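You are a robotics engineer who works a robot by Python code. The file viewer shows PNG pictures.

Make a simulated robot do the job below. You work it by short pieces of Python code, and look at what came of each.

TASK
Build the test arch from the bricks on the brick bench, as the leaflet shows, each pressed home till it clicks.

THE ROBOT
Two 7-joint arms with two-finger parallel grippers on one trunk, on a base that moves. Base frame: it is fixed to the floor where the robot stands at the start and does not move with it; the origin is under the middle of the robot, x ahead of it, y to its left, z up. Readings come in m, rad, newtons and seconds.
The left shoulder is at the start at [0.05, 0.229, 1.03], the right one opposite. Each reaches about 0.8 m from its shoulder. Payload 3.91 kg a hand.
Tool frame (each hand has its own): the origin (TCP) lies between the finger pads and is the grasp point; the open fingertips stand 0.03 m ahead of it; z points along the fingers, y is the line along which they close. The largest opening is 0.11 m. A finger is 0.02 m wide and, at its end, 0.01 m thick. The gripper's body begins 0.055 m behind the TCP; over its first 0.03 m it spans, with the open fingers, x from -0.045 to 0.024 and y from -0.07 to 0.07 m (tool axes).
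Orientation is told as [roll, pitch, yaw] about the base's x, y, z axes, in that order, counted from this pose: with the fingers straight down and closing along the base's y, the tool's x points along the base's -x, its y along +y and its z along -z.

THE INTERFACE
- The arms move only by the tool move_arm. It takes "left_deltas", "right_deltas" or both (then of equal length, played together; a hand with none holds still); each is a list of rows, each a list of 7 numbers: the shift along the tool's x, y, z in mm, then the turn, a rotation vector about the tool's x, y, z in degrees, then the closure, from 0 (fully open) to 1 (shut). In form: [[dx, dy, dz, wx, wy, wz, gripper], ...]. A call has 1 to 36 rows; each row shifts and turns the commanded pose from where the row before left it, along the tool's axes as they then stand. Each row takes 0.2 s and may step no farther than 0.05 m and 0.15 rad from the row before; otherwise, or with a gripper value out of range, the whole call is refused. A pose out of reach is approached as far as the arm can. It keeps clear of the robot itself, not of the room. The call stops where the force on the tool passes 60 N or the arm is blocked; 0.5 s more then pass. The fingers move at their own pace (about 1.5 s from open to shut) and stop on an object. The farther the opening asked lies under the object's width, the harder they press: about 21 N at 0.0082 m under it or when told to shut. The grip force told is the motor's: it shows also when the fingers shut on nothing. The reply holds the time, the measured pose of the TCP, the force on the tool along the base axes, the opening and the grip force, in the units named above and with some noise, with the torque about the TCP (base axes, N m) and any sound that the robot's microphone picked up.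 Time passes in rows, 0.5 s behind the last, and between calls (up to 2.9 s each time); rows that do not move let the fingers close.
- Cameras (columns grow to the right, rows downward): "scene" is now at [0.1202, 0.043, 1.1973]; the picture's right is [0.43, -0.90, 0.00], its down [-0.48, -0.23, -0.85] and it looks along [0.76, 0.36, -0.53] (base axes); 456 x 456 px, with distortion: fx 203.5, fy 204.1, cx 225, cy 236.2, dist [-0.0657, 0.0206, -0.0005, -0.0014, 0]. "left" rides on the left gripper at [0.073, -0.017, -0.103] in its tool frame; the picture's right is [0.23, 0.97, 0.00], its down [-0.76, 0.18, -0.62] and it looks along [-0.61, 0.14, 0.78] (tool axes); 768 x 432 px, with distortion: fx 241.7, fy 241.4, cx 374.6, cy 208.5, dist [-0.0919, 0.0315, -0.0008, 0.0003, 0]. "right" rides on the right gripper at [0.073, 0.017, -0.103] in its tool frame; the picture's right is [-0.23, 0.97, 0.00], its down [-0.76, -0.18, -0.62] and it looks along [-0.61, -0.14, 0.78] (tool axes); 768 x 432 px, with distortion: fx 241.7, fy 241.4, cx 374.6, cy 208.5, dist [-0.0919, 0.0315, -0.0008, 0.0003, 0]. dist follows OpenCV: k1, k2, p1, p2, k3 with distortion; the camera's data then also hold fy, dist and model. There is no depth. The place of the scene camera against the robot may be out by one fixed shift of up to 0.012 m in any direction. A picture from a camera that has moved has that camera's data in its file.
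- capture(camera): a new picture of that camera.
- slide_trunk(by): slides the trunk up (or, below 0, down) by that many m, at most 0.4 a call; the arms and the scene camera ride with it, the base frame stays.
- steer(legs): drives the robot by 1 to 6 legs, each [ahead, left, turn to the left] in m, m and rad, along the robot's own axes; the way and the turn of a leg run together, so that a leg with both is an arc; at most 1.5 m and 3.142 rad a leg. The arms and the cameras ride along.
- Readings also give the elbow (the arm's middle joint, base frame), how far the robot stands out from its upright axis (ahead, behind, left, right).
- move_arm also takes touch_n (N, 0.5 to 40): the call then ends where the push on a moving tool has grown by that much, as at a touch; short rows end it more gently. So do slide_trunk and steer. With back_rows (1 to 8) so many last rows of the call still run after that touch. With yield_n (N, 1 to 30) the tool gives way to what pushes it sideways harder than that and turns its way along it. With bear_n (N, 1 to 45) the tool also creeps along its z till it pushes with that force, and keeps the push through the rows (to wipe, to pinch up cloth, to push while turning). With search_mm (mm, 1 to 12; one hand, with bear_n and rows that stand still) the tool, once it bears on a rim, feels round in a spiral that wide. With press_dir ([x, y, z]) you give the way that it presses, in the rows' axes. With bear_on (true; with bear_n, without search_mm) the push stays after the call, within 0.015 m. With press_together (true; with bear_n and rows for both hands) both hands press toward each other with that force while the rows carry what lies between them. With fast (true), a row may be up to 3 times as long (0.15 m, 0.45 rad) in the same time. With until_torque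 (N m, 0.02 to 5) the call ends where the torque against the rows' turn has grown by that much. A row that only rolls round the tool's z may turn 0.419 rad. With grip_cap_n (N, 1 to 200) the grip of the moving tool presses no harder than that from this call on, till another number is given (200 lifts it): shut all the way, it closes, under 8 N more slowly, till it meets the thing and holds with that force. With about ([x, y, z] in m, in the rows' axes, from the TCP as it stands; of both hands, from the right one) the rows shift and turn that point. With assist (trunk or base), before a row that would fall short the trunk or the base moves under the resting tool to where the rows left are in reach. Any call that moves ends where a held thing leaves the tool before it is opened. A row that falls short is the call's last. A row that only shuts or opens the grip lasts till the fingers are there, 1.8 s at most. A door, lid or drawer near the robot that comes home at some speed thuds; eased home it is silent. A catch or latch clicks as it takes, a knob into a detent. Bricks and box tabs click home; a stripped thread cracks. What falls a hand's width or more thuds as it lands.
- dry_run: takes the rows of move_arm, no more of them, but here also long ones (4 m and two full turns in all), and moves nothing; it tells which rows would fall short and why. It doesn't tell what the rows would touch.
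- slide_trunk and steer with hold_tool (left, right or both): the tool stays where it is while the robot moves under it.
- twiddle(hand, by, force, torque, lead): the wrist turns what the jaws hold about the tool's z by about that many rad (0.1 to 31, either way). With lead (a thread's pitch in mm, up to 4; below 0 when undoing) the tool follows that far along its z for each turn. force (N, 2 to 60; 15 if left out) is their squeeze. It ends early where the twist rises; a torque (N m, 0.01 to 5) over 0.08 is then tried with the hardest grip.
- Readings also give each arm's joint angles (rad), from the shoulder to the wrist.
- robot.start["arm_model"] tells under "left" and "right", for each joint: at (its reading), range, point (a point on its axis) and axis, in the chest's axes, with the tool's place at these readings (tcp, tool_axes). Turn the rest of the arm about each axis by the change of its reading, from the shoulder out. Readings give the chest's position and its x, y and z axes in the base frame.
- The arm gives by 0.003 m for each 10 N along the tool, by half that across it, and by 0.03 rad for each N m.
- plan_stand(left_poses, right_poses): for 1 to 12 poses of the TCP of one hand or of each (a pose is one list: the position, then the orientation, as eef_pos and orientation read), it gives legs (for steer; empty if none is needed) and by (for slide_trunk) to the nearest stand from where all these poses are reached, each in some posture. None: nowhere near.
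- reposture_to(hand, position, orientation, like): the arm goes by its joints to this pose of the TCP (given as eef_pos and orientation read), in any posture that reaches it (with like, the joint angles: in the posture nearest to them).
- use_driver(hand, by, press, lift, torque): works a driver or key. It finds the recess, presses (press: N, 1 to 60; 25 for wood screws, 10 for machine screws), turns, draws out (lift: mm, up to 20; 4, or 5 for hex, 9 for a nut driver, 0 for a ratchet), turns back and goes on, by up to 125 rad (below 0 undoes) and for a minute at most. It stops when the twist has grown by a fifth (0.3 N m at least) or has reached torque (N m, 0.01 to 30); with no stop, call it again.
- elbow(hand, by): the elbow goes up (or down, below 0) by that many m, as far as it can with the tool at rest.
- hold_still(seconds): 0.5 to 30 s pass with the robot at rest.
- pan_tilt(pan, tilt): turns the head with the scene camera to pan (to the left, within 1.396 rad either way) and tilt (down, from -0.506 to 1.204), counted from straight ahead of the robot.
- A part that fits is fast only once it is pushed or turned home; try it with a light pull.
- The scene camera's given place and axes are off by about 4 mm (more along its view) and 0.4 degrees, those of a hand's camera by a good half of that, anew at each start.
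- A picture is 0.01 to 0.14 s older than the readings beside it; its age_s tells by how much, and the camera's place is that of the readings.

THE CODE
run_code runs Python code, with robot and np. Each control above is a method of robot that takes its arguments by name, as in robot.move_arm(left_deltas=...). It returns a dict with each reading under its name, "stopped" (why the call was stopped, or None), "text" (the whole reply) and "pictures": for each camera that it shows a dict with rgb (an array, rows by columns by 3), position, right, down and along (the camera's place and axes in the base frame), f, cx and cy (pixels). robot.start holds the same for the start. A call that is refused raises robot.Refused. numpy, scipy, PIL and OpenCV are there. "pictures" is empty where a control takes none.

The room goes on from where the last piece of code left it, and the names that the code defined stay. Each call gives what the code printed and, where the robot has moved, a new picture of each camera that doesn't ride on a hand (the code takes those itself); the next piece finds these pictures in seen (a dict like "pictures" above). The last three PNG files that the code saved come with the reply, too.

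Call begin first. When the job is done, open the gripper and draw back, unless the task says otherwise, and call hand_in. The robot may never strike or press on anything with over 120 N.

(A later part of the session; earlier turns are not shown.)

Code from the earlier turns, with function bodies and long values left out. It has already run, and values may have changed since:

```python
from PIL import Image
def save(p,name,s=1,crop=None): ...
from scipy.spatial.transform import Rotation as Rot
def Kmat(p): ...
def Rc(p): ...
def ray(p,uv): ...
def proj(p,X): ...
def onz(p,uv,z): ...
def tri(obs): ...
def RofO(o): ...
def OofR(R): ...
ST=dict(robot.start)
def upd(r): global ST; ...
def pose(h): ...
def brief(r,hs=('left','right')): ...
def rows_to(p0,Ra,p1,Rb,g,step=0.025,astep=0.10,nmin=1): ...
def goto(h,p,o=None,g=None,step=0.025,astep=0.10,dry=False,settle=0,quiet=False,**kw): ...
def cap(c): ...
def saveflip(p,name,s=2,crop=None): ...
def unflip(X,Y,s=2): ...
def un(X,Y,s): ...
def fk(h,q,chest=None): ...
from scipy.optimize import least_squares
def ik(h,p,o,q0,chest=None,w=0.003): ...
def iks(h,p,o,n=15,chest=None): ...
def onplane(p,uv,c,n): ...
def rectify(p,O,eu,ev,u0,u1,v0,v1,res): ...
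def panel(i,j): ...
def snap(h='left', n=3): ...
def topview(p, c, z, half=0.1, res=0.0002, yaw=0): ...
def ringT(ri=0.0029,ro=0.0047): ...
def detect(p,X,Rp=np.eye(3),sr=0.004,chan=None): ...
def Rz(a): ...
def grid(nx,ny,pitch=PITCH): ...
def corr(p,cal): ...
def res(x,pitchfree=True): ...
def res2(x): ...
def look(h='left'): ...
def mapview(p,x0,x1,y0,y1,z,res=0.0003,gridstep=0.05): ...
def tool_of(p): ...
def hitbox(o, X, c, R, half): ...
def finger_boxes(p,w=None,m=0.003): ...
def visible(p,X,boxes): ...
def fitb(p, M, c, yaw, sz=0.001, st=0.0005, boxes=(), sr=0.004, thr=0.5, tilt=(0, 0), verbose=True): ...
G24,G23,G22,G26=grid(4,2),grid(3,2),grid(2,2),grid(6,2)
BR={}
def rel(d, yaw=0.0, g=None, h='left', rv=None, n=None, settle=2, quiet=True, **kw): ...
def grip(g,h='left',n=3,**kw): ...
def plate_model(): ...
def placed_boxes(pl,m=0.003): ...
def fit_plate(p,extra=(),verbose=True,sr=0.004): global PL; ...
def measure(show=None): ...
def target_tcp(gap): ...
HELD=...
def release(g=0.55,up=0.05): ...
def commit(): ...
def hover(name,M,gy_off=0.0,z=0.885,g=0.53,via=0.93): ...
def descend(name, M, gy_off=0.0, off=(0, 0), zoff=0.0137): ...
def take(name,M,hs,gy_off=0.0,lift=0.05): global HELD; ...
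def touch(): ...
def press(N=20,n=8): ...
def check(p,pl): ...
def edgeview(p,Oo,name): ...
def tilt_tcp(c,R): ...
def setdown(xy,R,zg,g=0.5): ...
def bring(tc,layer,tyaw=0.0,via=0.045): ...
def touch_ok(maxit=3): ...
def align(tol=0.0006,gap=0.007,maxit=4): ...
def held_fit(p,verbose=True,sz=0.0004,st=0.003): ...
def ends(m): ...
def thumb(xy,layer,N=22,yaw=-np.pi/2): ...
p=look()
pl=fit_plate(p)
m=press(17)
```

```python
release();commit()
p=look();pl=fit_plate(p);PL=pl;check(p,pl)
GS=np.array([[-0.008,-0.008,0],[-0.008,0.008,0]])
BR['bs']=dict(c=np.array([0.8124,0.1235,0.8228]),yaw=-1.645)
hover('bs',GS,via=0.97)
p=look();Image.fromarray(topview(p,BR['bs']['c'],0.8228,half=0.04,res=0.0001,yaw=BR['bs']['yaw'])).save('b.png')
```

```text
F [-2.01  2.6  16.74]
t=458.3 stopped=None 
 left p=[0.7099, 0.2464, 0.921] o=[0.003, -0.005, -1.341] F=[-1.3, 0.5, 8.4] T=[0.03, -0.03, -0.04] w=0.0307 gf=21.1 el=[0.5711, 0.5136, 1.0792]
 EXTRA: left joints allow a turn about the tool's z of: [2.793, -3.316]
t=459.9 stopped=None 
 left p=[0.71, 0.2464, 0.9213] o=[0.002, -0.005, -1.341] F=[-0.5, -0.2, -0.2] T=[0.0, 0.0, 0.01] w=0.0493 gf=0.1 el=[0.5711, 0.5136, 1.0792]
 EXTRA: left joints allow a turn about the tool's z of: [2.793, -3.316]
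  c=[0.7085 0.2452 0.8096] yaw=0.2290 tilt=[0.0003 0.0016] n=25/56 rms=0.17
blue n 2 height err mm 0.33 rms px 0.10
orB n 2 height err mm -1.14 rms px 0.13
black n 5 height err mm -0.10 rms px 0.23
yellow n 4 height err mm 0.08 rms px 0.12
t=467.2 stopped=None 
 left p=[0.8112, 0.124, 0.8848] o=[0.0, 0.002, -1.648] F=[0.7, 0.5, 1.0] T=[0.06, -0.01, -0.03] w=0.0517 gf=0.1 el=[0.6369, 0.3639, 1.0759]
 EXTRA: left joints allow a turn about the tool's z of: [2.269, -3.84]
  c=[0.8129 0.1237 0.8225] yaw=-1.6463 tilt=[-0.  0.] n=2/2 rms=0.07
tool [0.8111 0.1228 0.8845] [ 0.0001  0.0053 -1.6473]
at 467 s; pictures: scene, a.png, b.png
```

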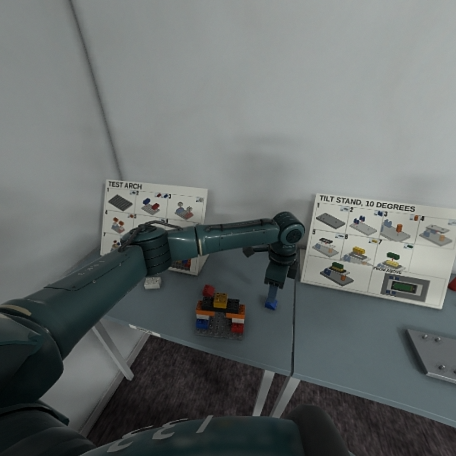

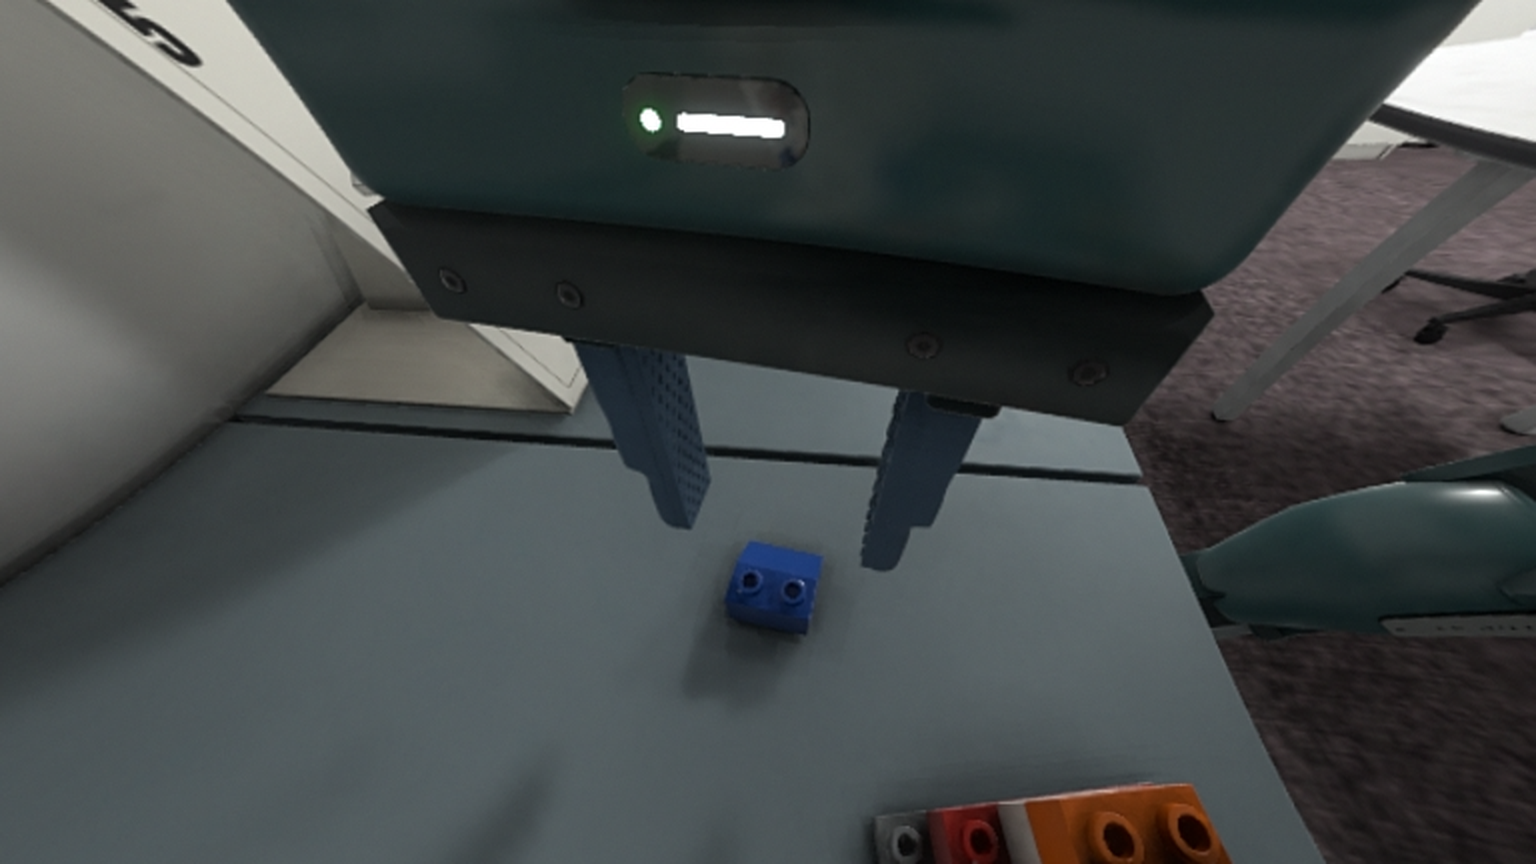

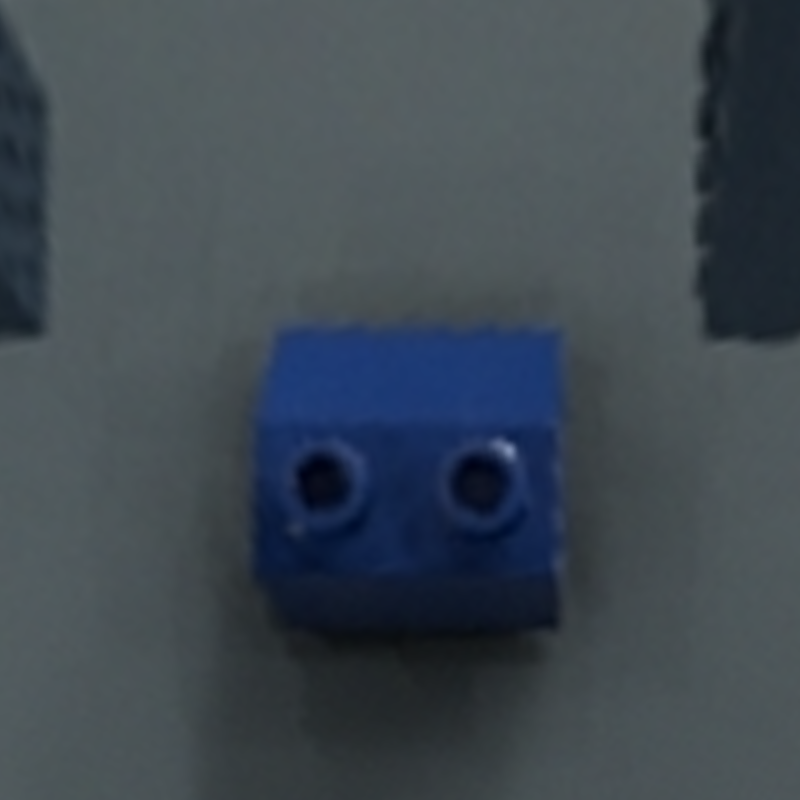

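```python
def fitb(p,M,c,yaw,sz=0.001,st=0.0005,boxes=(),sr=0.004,thr=0.5,tilt=(0,0),verbose=True):
    x=np.r_[c,yaw,tilt].astype(float);z0=c[2];sy=0.004 if len(M)==2 and FIXYAW else 1.0
    def Rof(x): return Rot.from_rotvec([x[4],x[5],0]).as_matrix()@Rz(x[3])
    for it in range(2):
        X=x[:3]+M@Rof(x).T
        d=detect(p,X,Rof(x),sr=sr if it==0 else 0.0015)
        ok=(d[:,2]>thr)&visible(p,X,boxes)
        if ok.sum()<(1 if sy<1 else 2): print('fit failed',d[:,2]);return None
        def f(x): return np.r_[((proj(p,x[:3]+M[ok]@Rof(x).T)-d[ok,:2])/0.2).ravel(),(x[2]-z0)/sz,(x[4:]-tilt)/st,(x[3]-yaw)/sy]
        s=least_squares(f,x,loss='soft_l1',f_scale=1.5,x_scale=[1e-3]*3+[1e-2]*3);x=s.x
    rms=np.sqrt(np.mean(s.fun[:-4]**2))*0.2
    if verbose: print('  c=%s yaw=%.4f tilt=%s n=%d/%d rms=%.2f'%(x[:3],x[3],x[4:],ok.sum(),len(M),rms))
    return dict(c=x[:3],yaw=x[3],tilt=x[4:],R=Rof(x),n=ok.sum(),rms=rms,uv=d[ok,:2],M=M)
FIXYAW=True
if descend('bs',GS,off=(-0.001,0),zoff=0.0105):
    zs=[upd(robot.hold_still(seconds=0.5))['left_eef_pos'][2] for i in range(2)];print(zs)
    take('bs',GS,(0.016,0.016),lift=0.06)
```

```text
c=[0.8129 0.1237 0.8225] yaw=-1.6463 tilt=[-0.  0.] n=2/2 rms=0.08
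 d [  1.8   1.9 -51.6] rv [-5.2  0.5  1.1]
  c=[0.813  0.1224 0.823 ] yaw=-1.6467 tilt=[ 0. -0.] n=2/2 rms=0.04
 d [-1.  -1.  -0.7] rv [ 6.8 -9.   1.3]
[0.8338, 0.8339]
  c=[0.8129 0.1237 0.8217] yaw=-1.6481 tilt=[-0. -0.] n=2/2 rms=0.15
before grip [-0.79  0.14 10.08] [0.8127 0.1246 0.8317]
t=473.0 stopped=None 
 left p=[0.8125, 0.1244, 0.8339] o=[0.007, -0.004, -1.649] F=[-0.5, 0.1, 0.0] T=[-0.04, 0.0, -0.01] w=0.0312 gf=20.8 el=[0.6287, 0.3642, 1.0484]
 EXTRA: left joints allow a turn about the tool's z of: [2.269, -4.363]
  c=[0.8115 0.1236 0.8824] yaw=-1.6478 tilt=[-0.0025 -0.0043] n=2/2 rms=0.15
in hand [-0.72 -0.45 10.37] w 0.0312
at 475 s; pictures: scene, a.png
```

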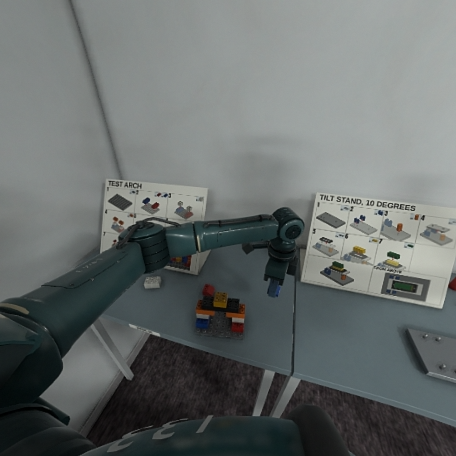

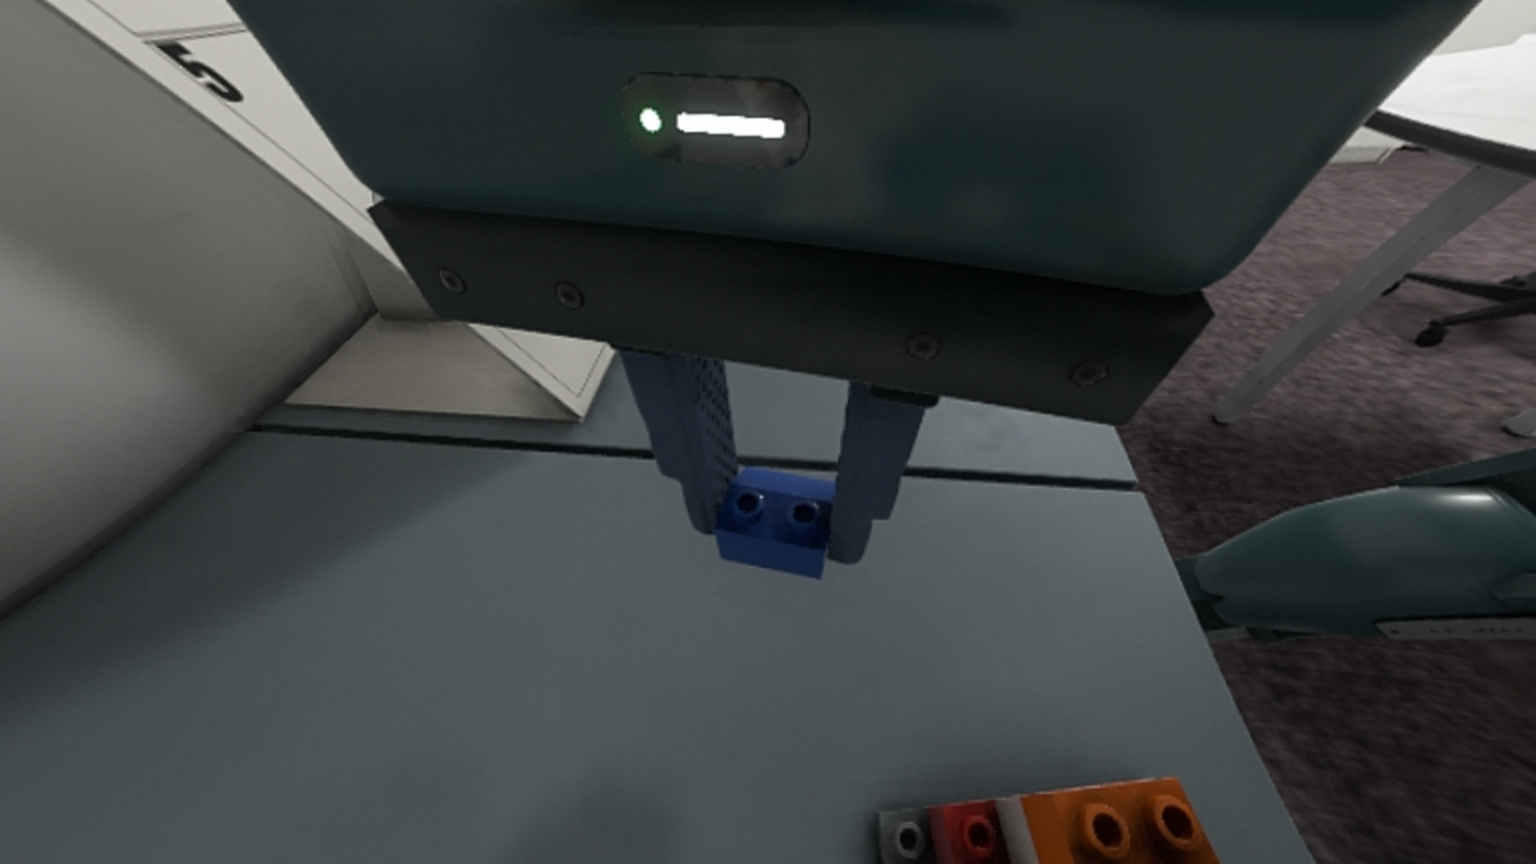

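```python
m=bring((0,-0.035),5,tyaw=-np.pi/2,via=0.04)
HELD['tc']=(0,-0.0321)
m=align()
```

```text
t=478.8 stopped=None 
 left p=[0.7165, 0.2119, 0.9292] o=[0.002, 0.002, -1.347] F=[-0.7, 0.2, -0.4] T=[-0.02, -0.02, 0.04] w=0.0312 gf=21.0 el=[0.5951, 0.4851, 1.0815]
 EXTRA: left joints allow a turn about the tool's z of: [2.793, -3.142]
[1.281, 0.621, -1.323, 1.876, 1.367, -1.714, -0.136]
  c=[0.7154 0.2106 0.9165] yaw=-1.3459 tilt=[ 0.0027 -0.0003] n=2/2 rms=0.28
  c=[0.708  0.2458 0.8084] yaw=0.2274 tilt=[0.001  0.0037] n=25/56 rms=0.19
 err(plate frame) mm [-0.9  -0.77 12.2 ] rot mrad [ 2.  -4.6 -3.8] inhand [-0.74 -0.4  10.64]
  c=[0.7163 0.2107 0.9124] yaw=-1.3448 tilt=[ 0.0036 -0.0002] n=2/2 rms=0.26
  c=[0.7092 0.245  0.8093] yaw=0.2303 tilt=[0.0028 0.0041] n=25/56 rms=0.22
 err(plate frame) mm [-1.12  0.31  7.29] rot mrad [ 1.  -4.8 -5.4] inhand [-0.76 -0.41 10.64]
  c=[0.7178 0.2121 0.9131] yaw=-1.3454 tilt=[0.0017 0.0007] n=2/2 rms=0.28
  c=[0.7096 0.2459 0.81  ] yaw=0.2291 tilt=[0.0004 0.0046] n=25/56 rms=0.18
 err(plate frame) mm [-0.09  0.4   7.17] rot mrad [ 1.5 -4.5 -4.8] inhand [-0.76 -0.41 10.64]
  c=[0.7178 0.2121 0.9131] yaw=-1.3452 tilt=[0.0017 0.0007] n=2/2 rms=0.28
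  c=[0.7096 0.2459 0.81  ] yaw=0.2291 tilt=[0.0004 0.0046] n=25/56 rms=0.17
 err(plate frame) mm [-0.09 -2.5   7.17] rot mrad [ 1.6 -4.5 -4.8] inhand [-0.76 -0.41 10.64]
  c=[0.7163 0.2131 0.9109] yaw=-1.3463 tilt=[ 0.0035 -0.0017] n=2/2 rms=0.26
  c=[0.7085 0.2456 0.8077] yaw=0.2283 tilt=[0.0019 0.0028] n=25/56 rms=0.21
 err(plate frame) mm [ 0.06 -1.04  7.23] rot mrad [ 1.9 -5.1 -5. ] inhand [-0.75 -0.42 10.63]
  c=[0.7157 0.2147 0.9129] yaw=-1.3448 tilt=[ 0.0002 -0.0018] n=2/2 rms=0.27
  c=[0.7083 0.2458 0.8097] yaw=0.2292 tilt=[-0.0013  0.0025] n=26/56 rms=0.23
 err(plate frame) mm [-0.06  0.02  7.23] rot mrad [ 1.8 -5.  -4.6] inhand [-0.76 -0.4  10.63]
at 482 s; pictures: scene, a.png
```

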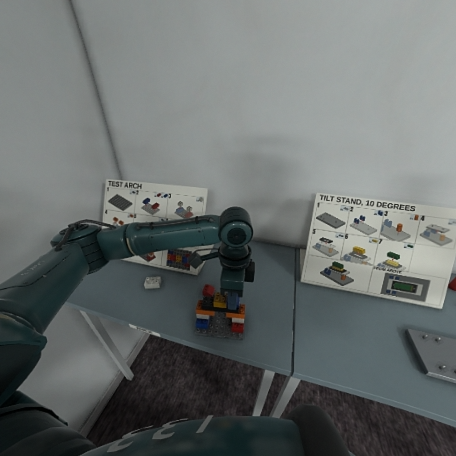

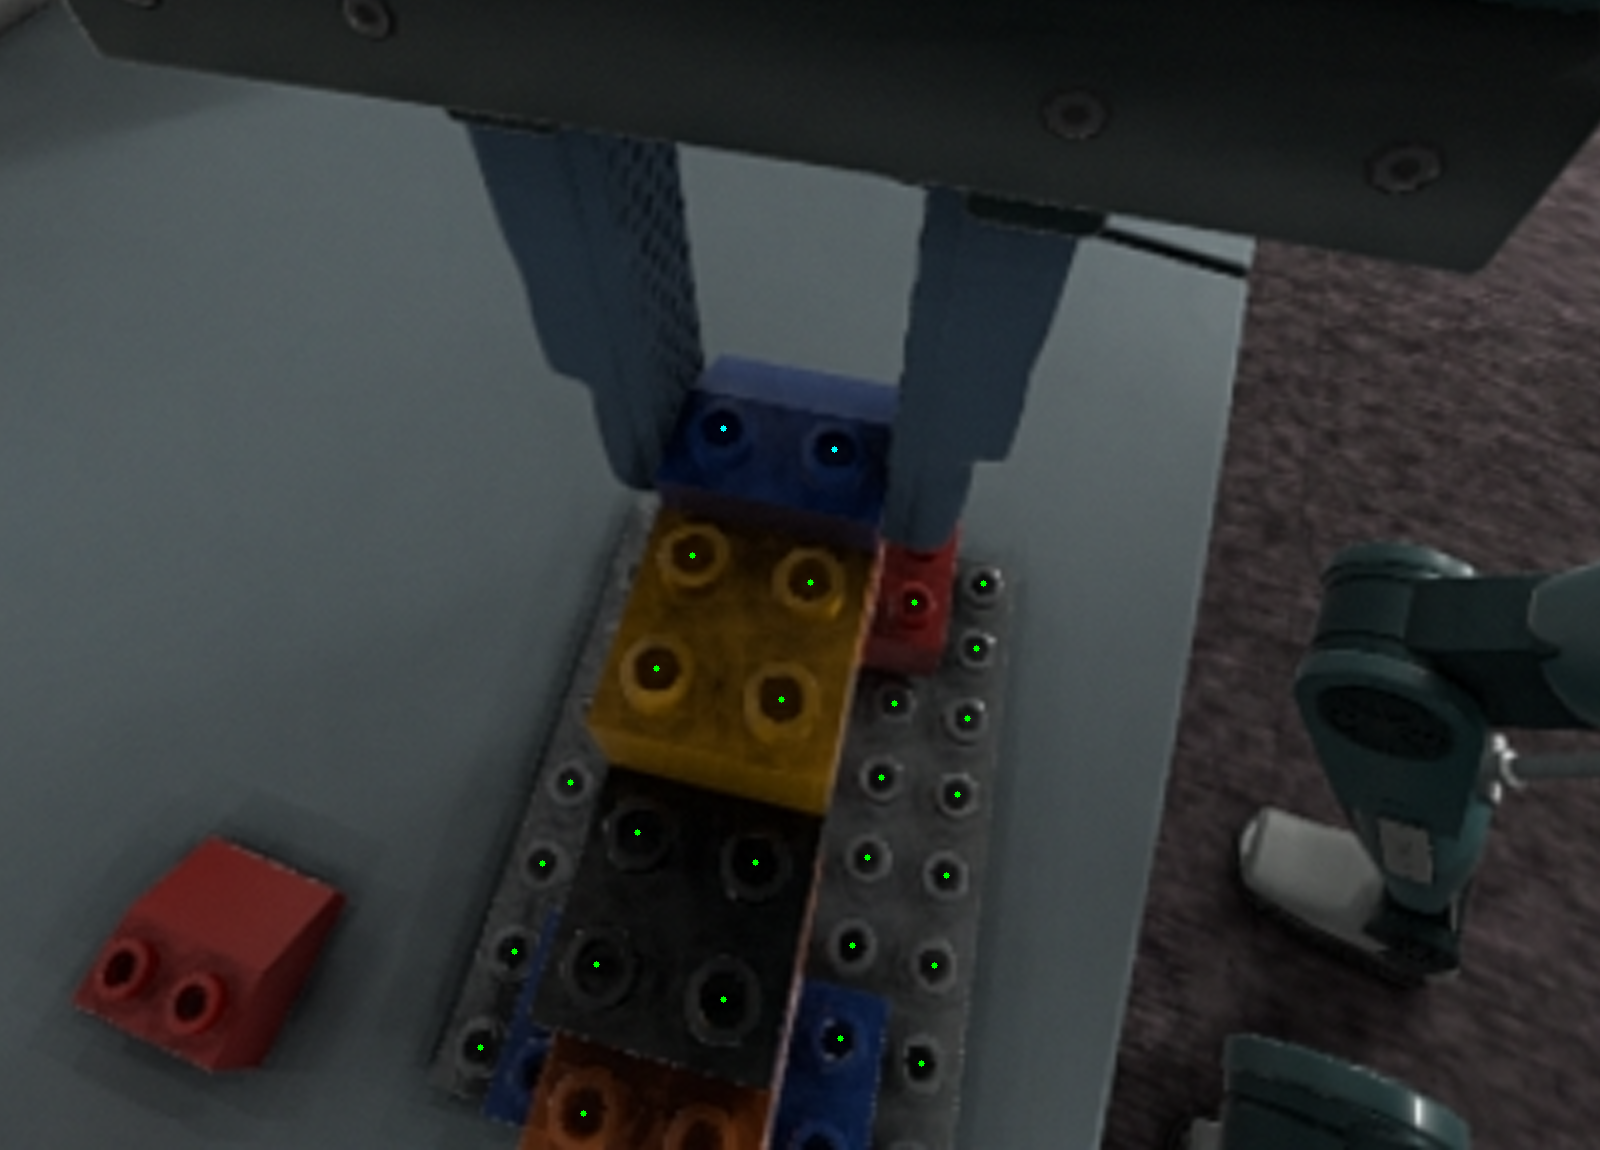

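```python
HELD['tc']=(0,-0.032)
m=touch_ok()
if m['e'][2]<0.0048 and np.hypot(*m['e'][:2])<0.001:
    m=press(17)
```

```text
t=484.6 stopped=stopped in row 8 (left hand): the force on the tool changed by as much as was asked; the commanded pose now lies on the row's line, as far along as the tool got 
 left p=[0.7173, 0.2161, 0.9203] o=[0.002, 0.002, -1.347] F=[-0.5, -0.7, 0.1] T=[-0.02, -0.01, -0.03] w=0.0312 gf=21.3 el=[0.5919, 0.4867, 1.075]
 EXTRA: left joints allow a turn about the tool's z of: [2.793, -3.142] | stopped in row 8 (left hand): the force on the tool changed by as much as was asked; the commanded pose now lies on the row's line, as far along as the tool got
  c=[0.7172 0.2146 0.9089] yaw=-1.3465 tilt=[ 0.0035 -0.0002] n=2/2 rms=0.24
  c=[0.7098 0.2461 0.8095] yaw=0.2334 tilt=[0.0017 0.0034] n=26/56 rms=0.22
 err(plate frame) mm [-0.26 -0.13  3.45] rot mrad [  2.   -4.1 -10.1] inhand [-0.79 -0.4  10.62]
t=486.3 stopped=None 
 left p=[0.7186, 0.214, 0.9156] o=[0.002, -0.002, -1.348] F=[-1.7, 3.2, 18.0] T=[0.06, 0.06, 0.04] w=0.0312 gf=21.3 el=[0.588, 0.4865, 1.0737]
 EXTRA: left joints allow a turn about the tool's z of: [2.793, -3.316] | heard: click
  c=[0.7177 0.2153 0.9053] yaw=-1.3460 tilt=[-0.0017  0.0016] n=2/2 rms=0.32
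  c=[0.71   0.2466 0.8092] yaw=0.2327 tilt=[0.0011 0.0052] n=25/56 rms=0.16
 err(plate frame) mm [-0.16 -0.15  0.2 ] rot mrad [-2.6 -4.  -8.7] inhand [-0.86 -0.35 10.67]
at 486 s; pictures: scene, a.png
```

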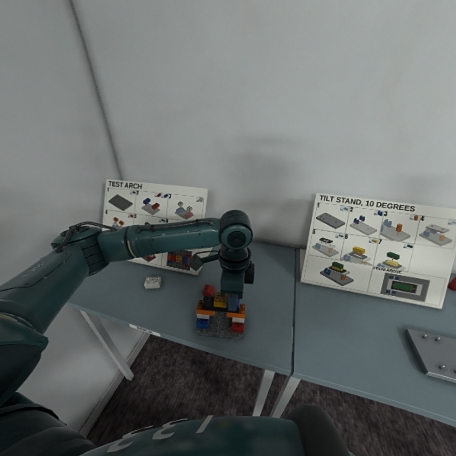

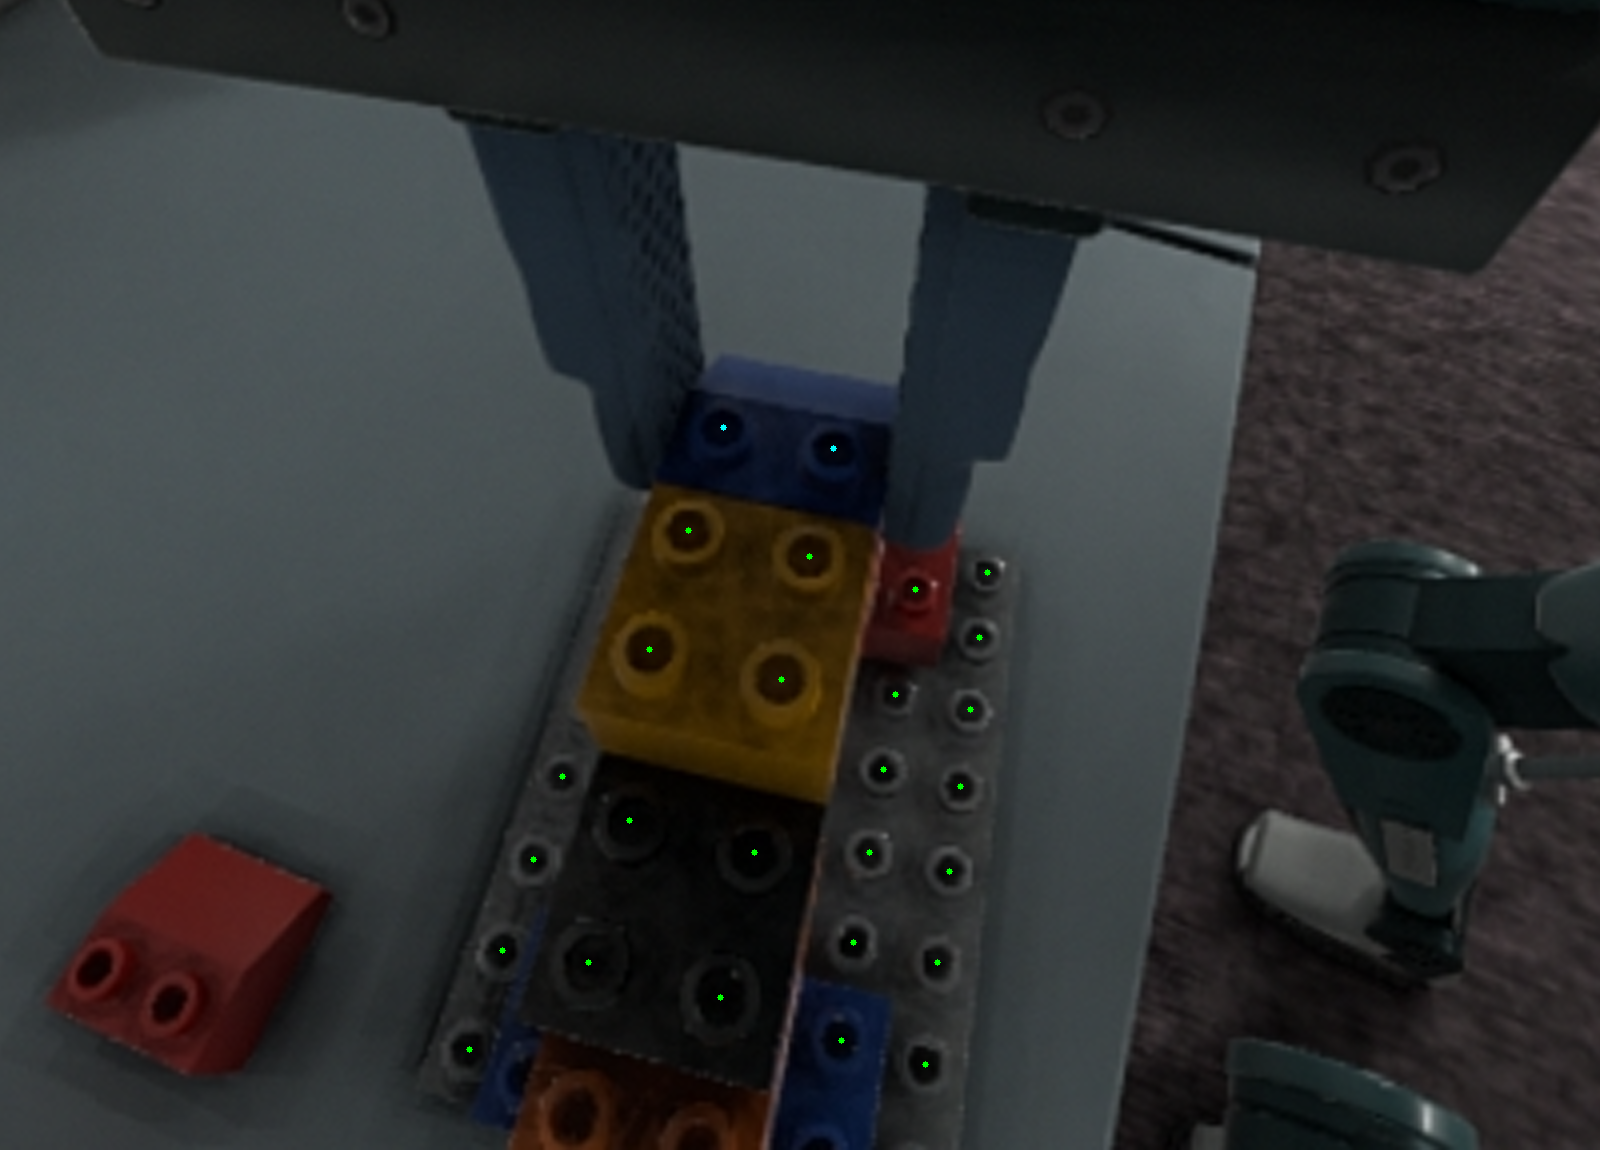

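```python
pp=m['p']
def cropuv(X,Y): return np.array([(700+1599-X-1.5)/4,(1149-Y-1.5)/4])
a1=onz(pp,cropuv(93,968),0.8228);a2=onz(pp,cropuv(170,1003),0.8228);print(a1,a2)
PL=m['pl'];release();commit()
d=a1-a2;yw=np.arctan2(d[1],d[0])-np.pi/2;c=(a1+a2)/2+0.008*np.array([np.cos(yw),np.sin(yw),0]);print(c,yw)
p=look();pl=fit_plate(p);PL=pl;check(p,pl)
FIXYAW=False
BR['rs']=fitb(p,GS,c,yw)
FIXYAW=True
Image.fromarray(topview(p,BR['rs']['c'],0.8228,half=0.04,res=0.0001,yaw=BR['rs']['yaw'])).save('b.png')
b=BR['rs']
goto('left',[0.76,0.30,0.97],[0,0,0.15],quiet=True,astep=0.14)
goto('left',[b['c'][0],b['c'][1],0.96],[0,0,b['yaw']+np.pi],dry=True)
```

```text
[0.799  0.3299 0.8228] [0.7827 0.3272 0.8228]
F [-2.06  2.17 17.04]
t=487.5 stopped=None 
 left p=[0.7187, 0.214, 0.9156] o=[0.0, -0.002, -1.348] F=[-1.2, 0.5, 7.8] T=[0.05, 0.0, -0.03] w=0.0312 gf=20.8 el=[0.588, 0.4865, 1.0737]
 EXTRA: left joints allow a turn about the tool's z of: [2.793, -3.142]
t=488.9 stopped=None 
 left p=[0.7187, 0.2141, 0.9159] o=[0.0, -0.003, -1.348] F=[-0.2, 0.5, -0.6] T=[-0.04, 0.02, 0.02] w=0.05 gf=0.1 el=[0.588, 0.4865, 1.0737]
 EXTRA: left joints allow a turn about the tool's z of: [2.793, -3.142]
[0.7921 0.3207 0.8228] -1.4109639409439783
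  c=[0.7095 0.2469 0.8088] yaw=0.2306 tilt=[0.0037 0.0029] n=29/54 rms=0.18
red n 2 height err mm 0.12 rms px 0.08
blue n 1 height err mm 4.13 rms px 0.32
orB n 1 height err mm 1.42 rms px 0.09
black n 4 height err mm 0.06 rms px 0.18
yellow n 4 height err mm -0.08 rms px 0.07
bs n 2 height err mm 0.30 rms px 0.06
  c=[0.7914 0.3208 0.8228] yaw=-1.4282 tilt=[-0.  0.] n=2/2 rms=0.01
every row is in reach
at 493 s; pictures: scene, b.png
```

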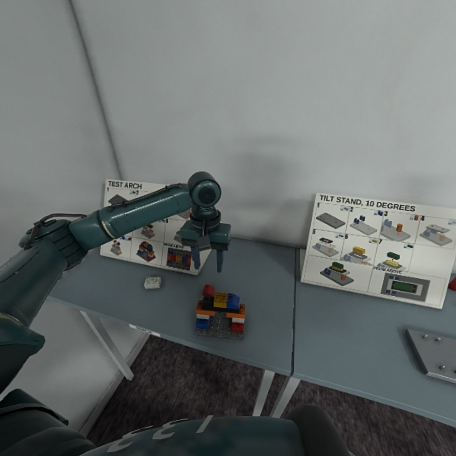

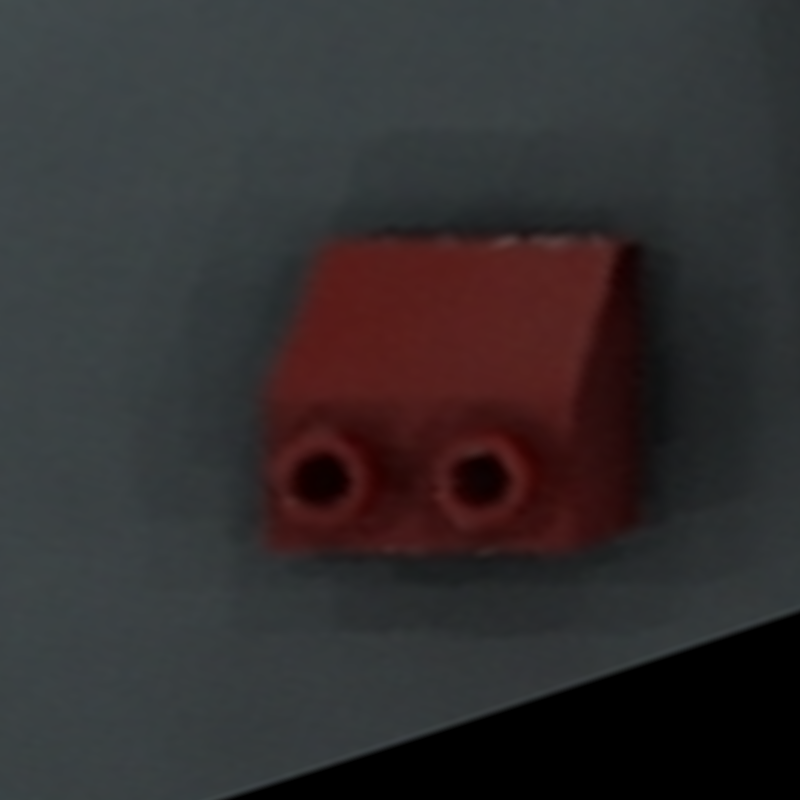

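```python
hover('rs',GS,gy_off=np.pi,via=0.965)
save(cap('scene'),'b.png',6,(130,190,300,350))
```

```text
t=499.5 stopped=None 
 left p=[0.7923, 0.3174, 0.8856] o=[0.002, -0.002, 1.71] F=[-0.2, 0.1, 0.5] T=[-0.01, 0.04, 0.0] w=0.052 gf=0.1 el=[0.561, 0.5102, 1.0507]
 EXTRA: left joints allow a turn about the tool's z of: [5.411, -0.524]
  c=[0.7919 0.3184 0.8225] yaw=-1.4281 tilt=[-0. -0.] n=2/2 rms=0.06
tool [0.792  0.3171 0.8854] [-0.0008 -0.0016  1.7064]
at 500 s; pictures: scene, a.png, b.png
```

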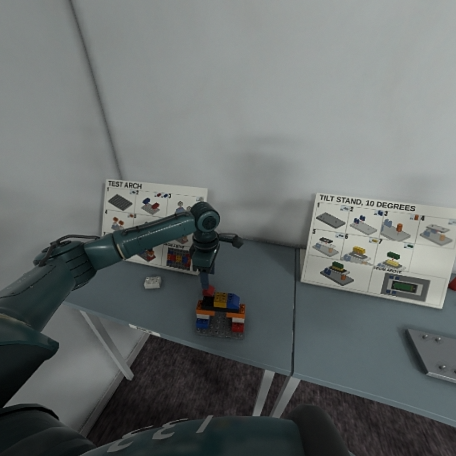

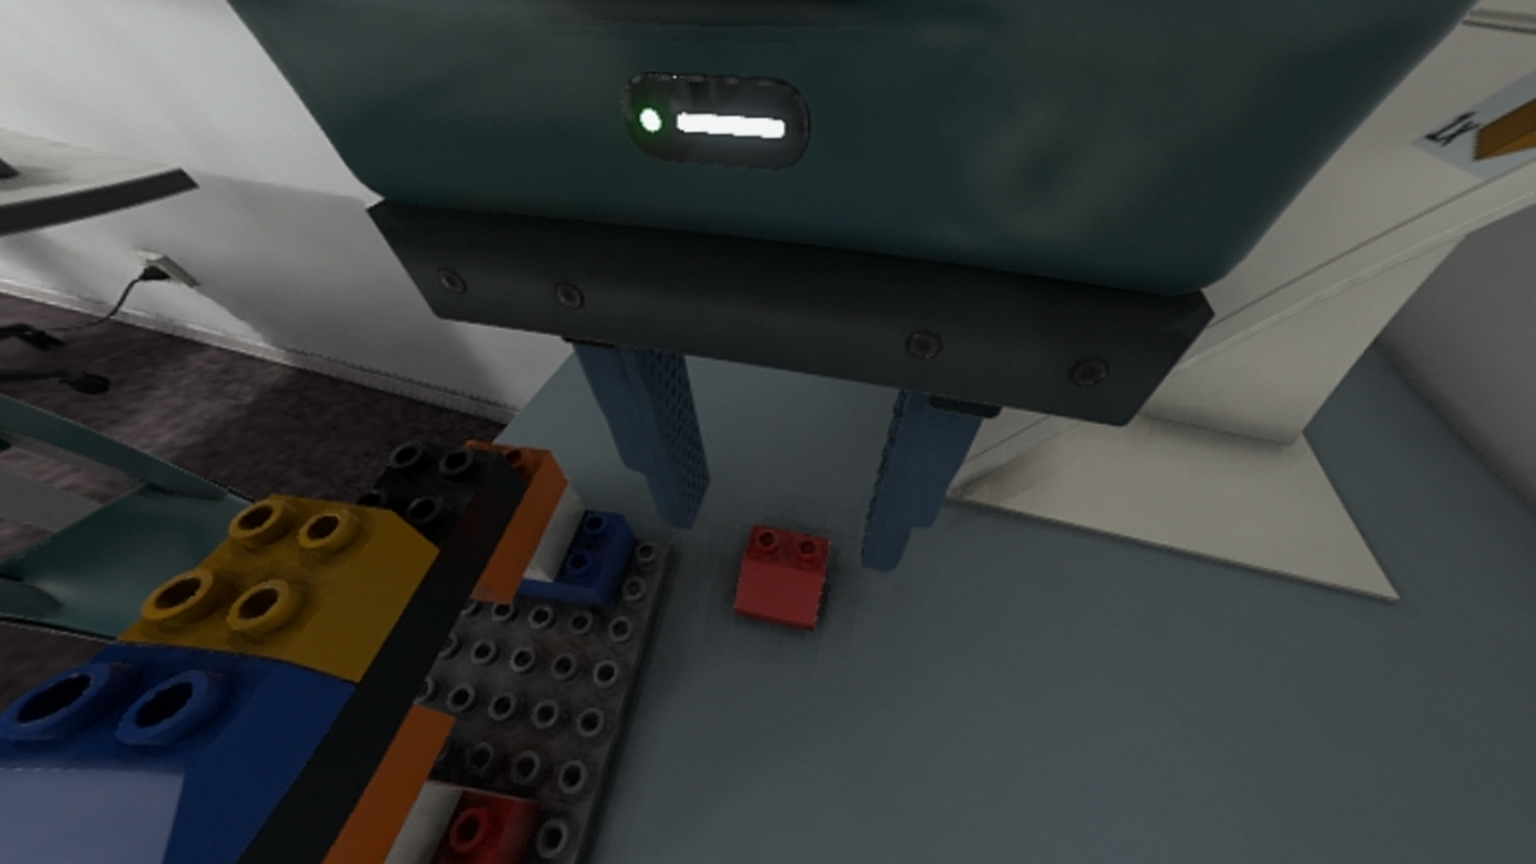

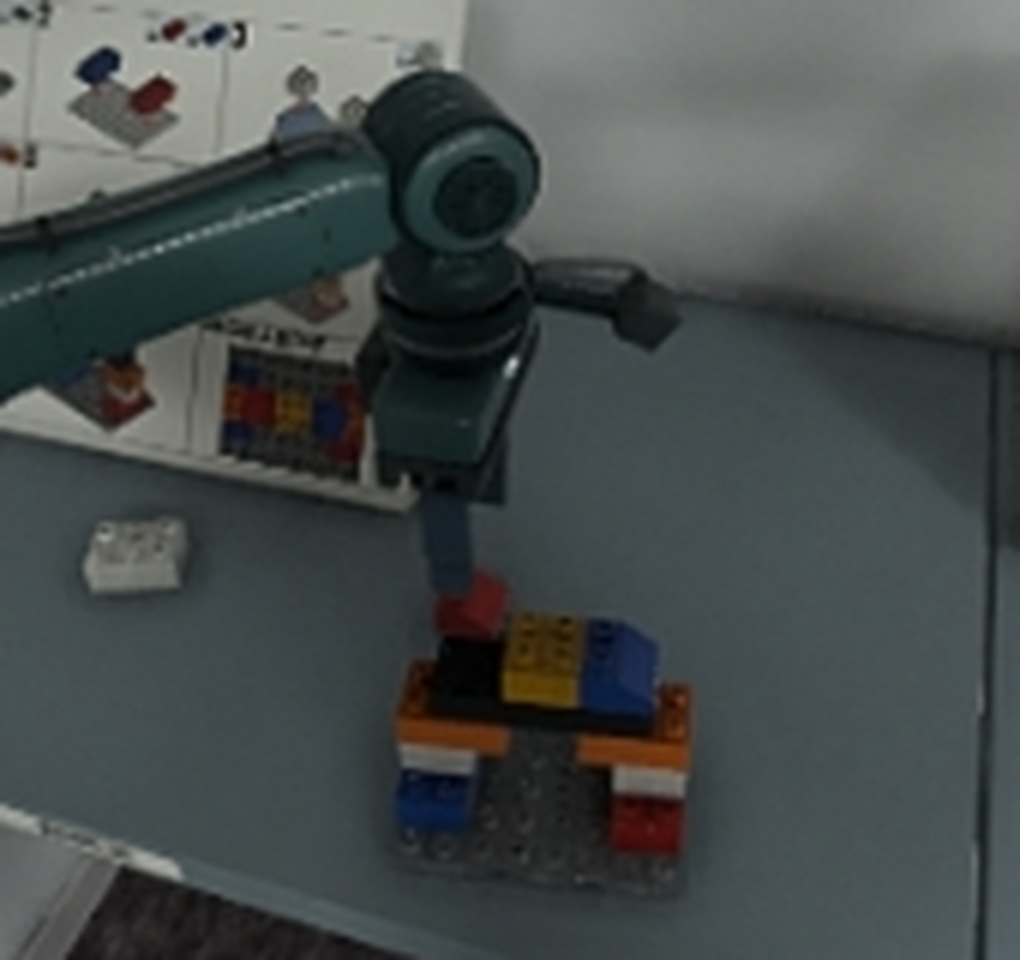

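```python
if descend('rs',GS,gy_off=np.pi,off=(-0.001,0),zoff=0.0122):
    take('rs',GS,(0.016,0.016),gy_off=np.pi,lift=0.06)
    if 0.029<ST['left_gripper_width']<0.033:
        p0,_=pose('left')
        goto('left',[p0[0],p0[1],0.97],quiet=True)
        goto('left',[0.75,0.31,0.97],[0,0,0.2],quiet=True,astep=0.12)
        m=bring((0,0.035),5,tyaw=np.pi/2,via=0.045)
        HELD['tc']=(0,0.0321)
        m=align()
```

```text
c=[0.7919 0.3184 0.8225] yaw=-1.4280 tilt=[-0. -0.] n=2/2 rms=0.07
 d [ -0.2   2.3 -50.7] rv [-1.7  0.6  7.2]
  c=[0.7924 0.3209 0.8225] yaw=-1.4292 tilt=[-0.  0.] n=2/2 rms=0.11
 d [0.5 0.8 0. ] rv [-3.1 -1.2 -5.4]
  c=[0.7923 0.3209 0.8225] yaw=-1.4303 tilt=[-0.  0.] n=2/2 rms=0.09
before grip [ 0.34 -0.65 12.18] [0.7917 0.3211 0.8346]
t=503.5 stopped=None 
 left p=[0.7905, 0.3208, 0.8352] o=[-0.004, 0.004, 1.719] F=[0.4, 0.4, -0.6] T=[0.0, -0.02, 0.01] w=0.0309 gf=21.1 el=[0.5548, 0.5074, 1.036]
 EXTRA: left joints allow a turn about the tool's z of: [5.411, -0.524]
  c=[0.7921 0.3204 0.8818] yaw=-1.4231 tilt=[-0.0045 -0.0048] n=2/2 rms=0.16
in hand [ 0.39 -0.26 12.41] w 0.0308
t=513.7 stopped=None 
 left p=[0.7019, 0.2805, 0.928] o=[0.0, 0.002, -1.333] F=[0.8, 0.1, -0.2] T=[0.01, 0.02, -0.01] w=0.0308 gf=21.7 el=[0.5477, 0.5381, 1.0815]
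 EXTRA: left joints allow a turn about the tool's z of: [2.793, -3.316]
[1.229, 0.843, -1.258, 1.988, 1.386, -1.71, -0.236]
  c=[0.7028 0.2802 0.9164] yaw=1.8071 tilt=[0.0026 0.0015] n=2/2 rms=0.04
  c=[0.7104 0.2452 0.8098] yaw=0.2338 tilt=[0.0018 0.002 ] n=13/54 rms=0.20
 err(plate frame) mm [ 0.59  1.04 10.47] rot mrad [ 0.8 -0.4  3. ] inhand [ 0.27 -0.3  12.42]
  c=[0.7018 0.2791 0.9122] yaw=1.8087 tilt=[0.0012 0.0018] n=2/2 rms=0.05
  c=[0.7094 0.2451 0.8098] yaw=0.2363 tilt=[-0.0017 -0.0008] n=13/54 rms=0.29
 err(plate frame) mm [ 0.6  -0.35  6.45] rot mrad [2.8 2.7 1.9] inhand [ 0.28 -0.31 12.37]
  c=[0.7019 0.2792 0.9124] yaw=1.8090 tilt=[0.0012 0.0014] n=2/2 rms=0.04
  c=[0.7094 0.2451 0.81  ] yaw=0.2361 tilt=[-0.0019 -0.0001] n=13/54 rms=0.28
 err(plate frame) mm [ 0.65 -0.27  6.47] rot mrad [3.1 1.7 2.4] inhand [ 0.29 -0.32 12.37]
  c=[0.701  0.2805 0.9121] yaw=1.8073 tilt=[0.0008 0.0008] n=2/2 rms=0.03
  c=[0.7093 0.2468 0.8097] yaw=0.2339 tilt=[-0.0014  0.0005] n=15/54 rms=0.23
 err(plate frame) mm [-0.39 -0.27  6.51] rot mrad [2.1 0.4 2.9] inhand [ 0.27 -0.31 12.38]
  c=[0.701  0.2805 0.9121] yaw=1.8072 tilt=[0.0008 0.0008] n=2/2 rms=0.04
  c=[0.7093 0.2468 0.8097] yaw=0.2339 tilt=[-0.0014  0.0003] n=15/54 rms=0.22
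 err(plate frame) mm [-0.37  2.62  6.52] rot mrad [2.1 0.6 2.9] inhand [ 0.26 -0.31 12.38]
  c=[0.7024 0.2768 0.9137] yaw=1.8079 tilt=[ 0.0007 -0.0002] n=2/2 rms=0.06
  c=[0.71   0.2452 0.8112] yaw=0.2329 tilt=[-0.0014  0.0007] n=16/54 rms=0.22
 err(plate frame) mm [-0.14  0.37  6.57] rot mrad [ 2.1 -0.6  4.7] inhand [ 0.35 -0.31 12.35]
at 517 s; pictures: scene, a.png
```

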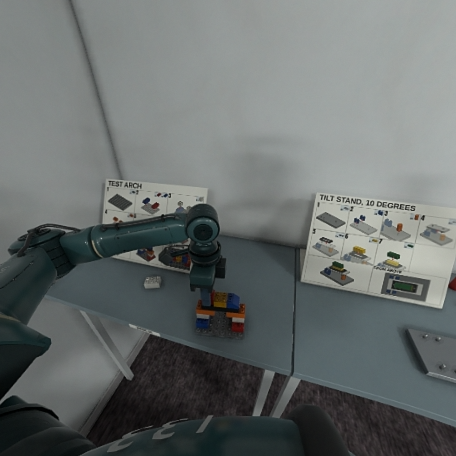

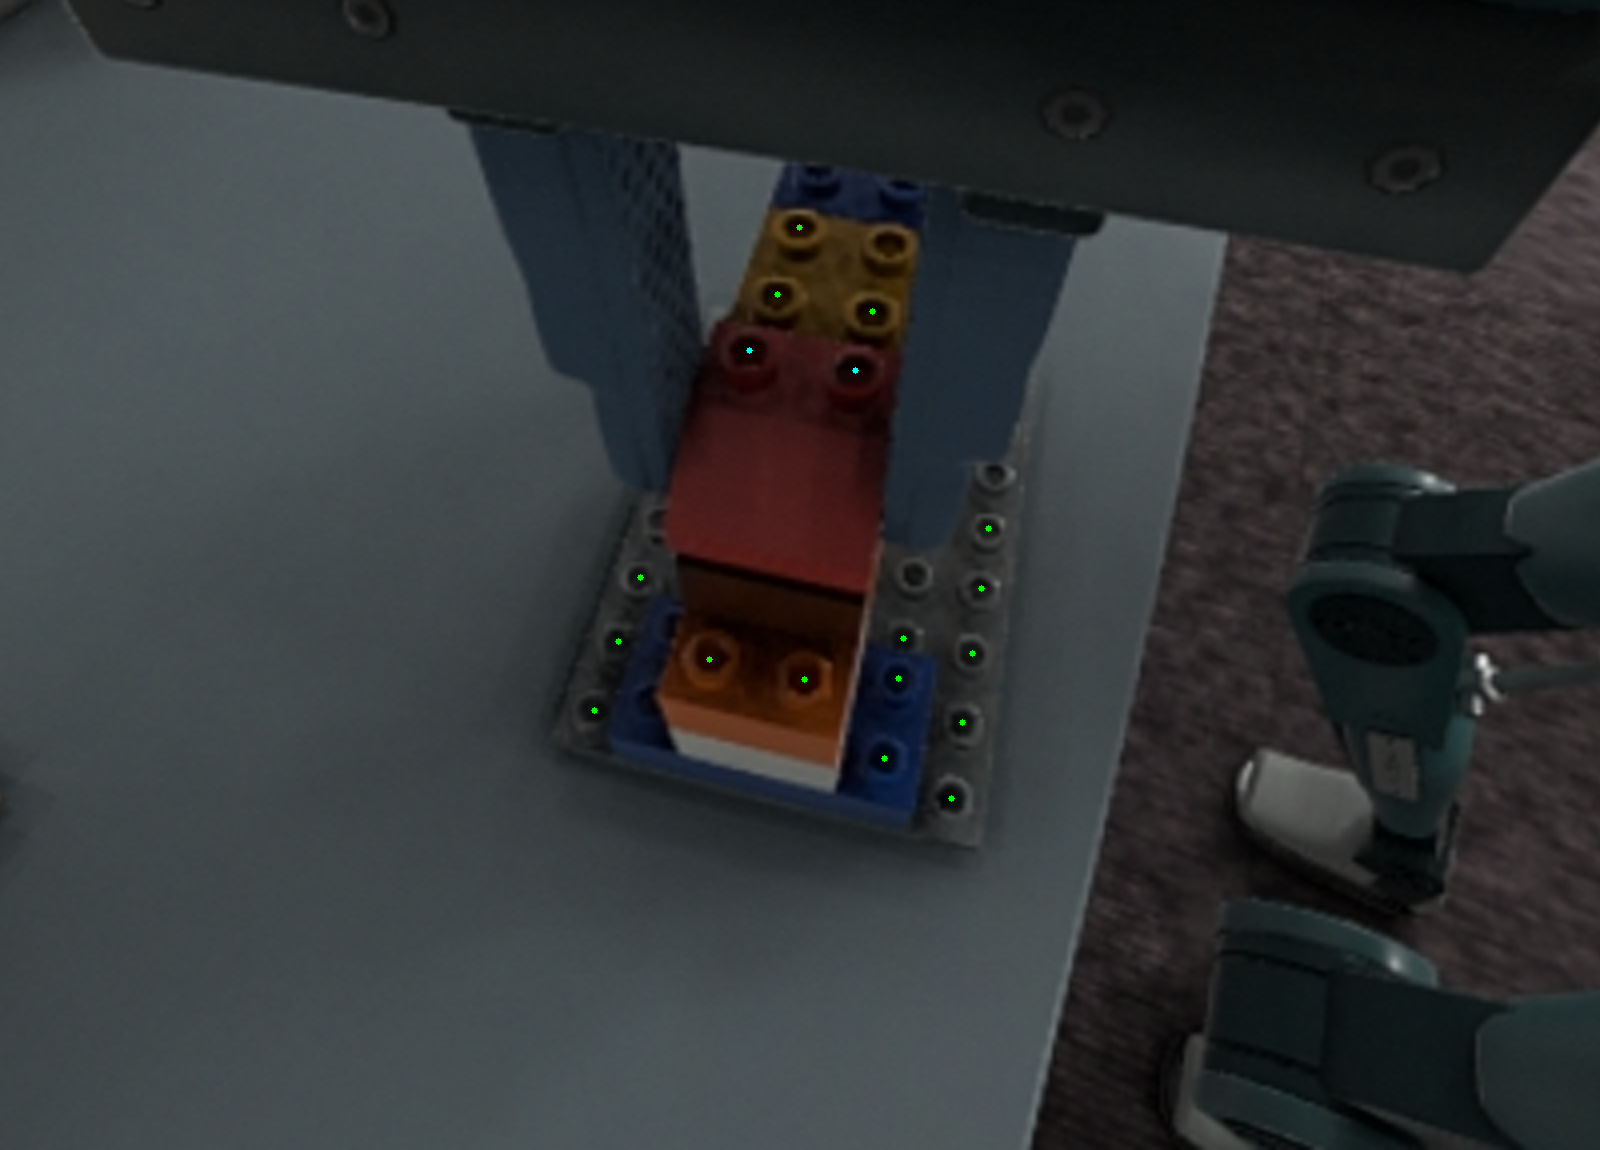

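```python
HELD['tc']=(0,0.032)
m=touch_ok()
if m['e'][2]<0.0044 and np.hypot(*m['e'][:2])<0.001:
    m=press(17)
```

```text
t=519.5 stopped=stopped in row 8 (left hand): the force on the tool changed by as much as was asked; the commanded pose now lies on the row's line, as far along as the tool got 
 left p=[0.7029, 0.2782, 0.9222] o=[-0.002, 0.002, -1.333] F=[0.4, -0.8, 0.8] T=[-0.01, 0.03, 0.02] w=0.0307 gf=21.2 el=[0.548, 0.5315, 1.0776]
 EXTRA: left joints allow a turn about the tool's z of: [2.793, -3.316] | stopped in row 8 (left hand): the force on the tool changed by as much as was asked; the commanded pose now lies on the row's line, as far along as the tool got
  c=[0.702  0.2779 0.9094] yaw=1.8088 tilt=[0.0017 0.0004] n=2/2 rms=0.05
  c=[0.7098 0.2464 0.8097] yaw=0.2339 tilt=[-0.     -0.0001] n=16/54 rms=0.25
 err(plate frame) mm [-0.33  0.53  3.7 ] rot mrad [1.8 0.5 4.2] inhand [ 0.32 -0.31 12.34]
t=521.2 stopped=None 
 left p=[0.7029, 0.2782, 0.922] o=[0.001, -0.003, -1.333] F=[-2.5, 2.3, 16.8] T=[-0.1, 0.12, -0.04] w=0.0307 gf=20.9 el=[0.5487, 0.5358, 1.0787]
 EXTRA: left joints allow a turn about the tool's z of: [2.793, -3.316]
  c=[0.7016 0.2778 0.9103] yaw=1.8070 tilt=[-0.0043 -0.0025] n=2/2 rms=0.03
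  c=[0.7092 0.2461 0.8108] yaw=0.2330 tilt=[-0.0024  0.0014] n=16/54 rms=0.25
 err(plate frame) mm [-0.21  0.34  3.54] rot mrad [-2.  -3.8  3.3] inhand [ 0.3  -0.31 12.37]
at 521 s; pictures: scene, a.png
```

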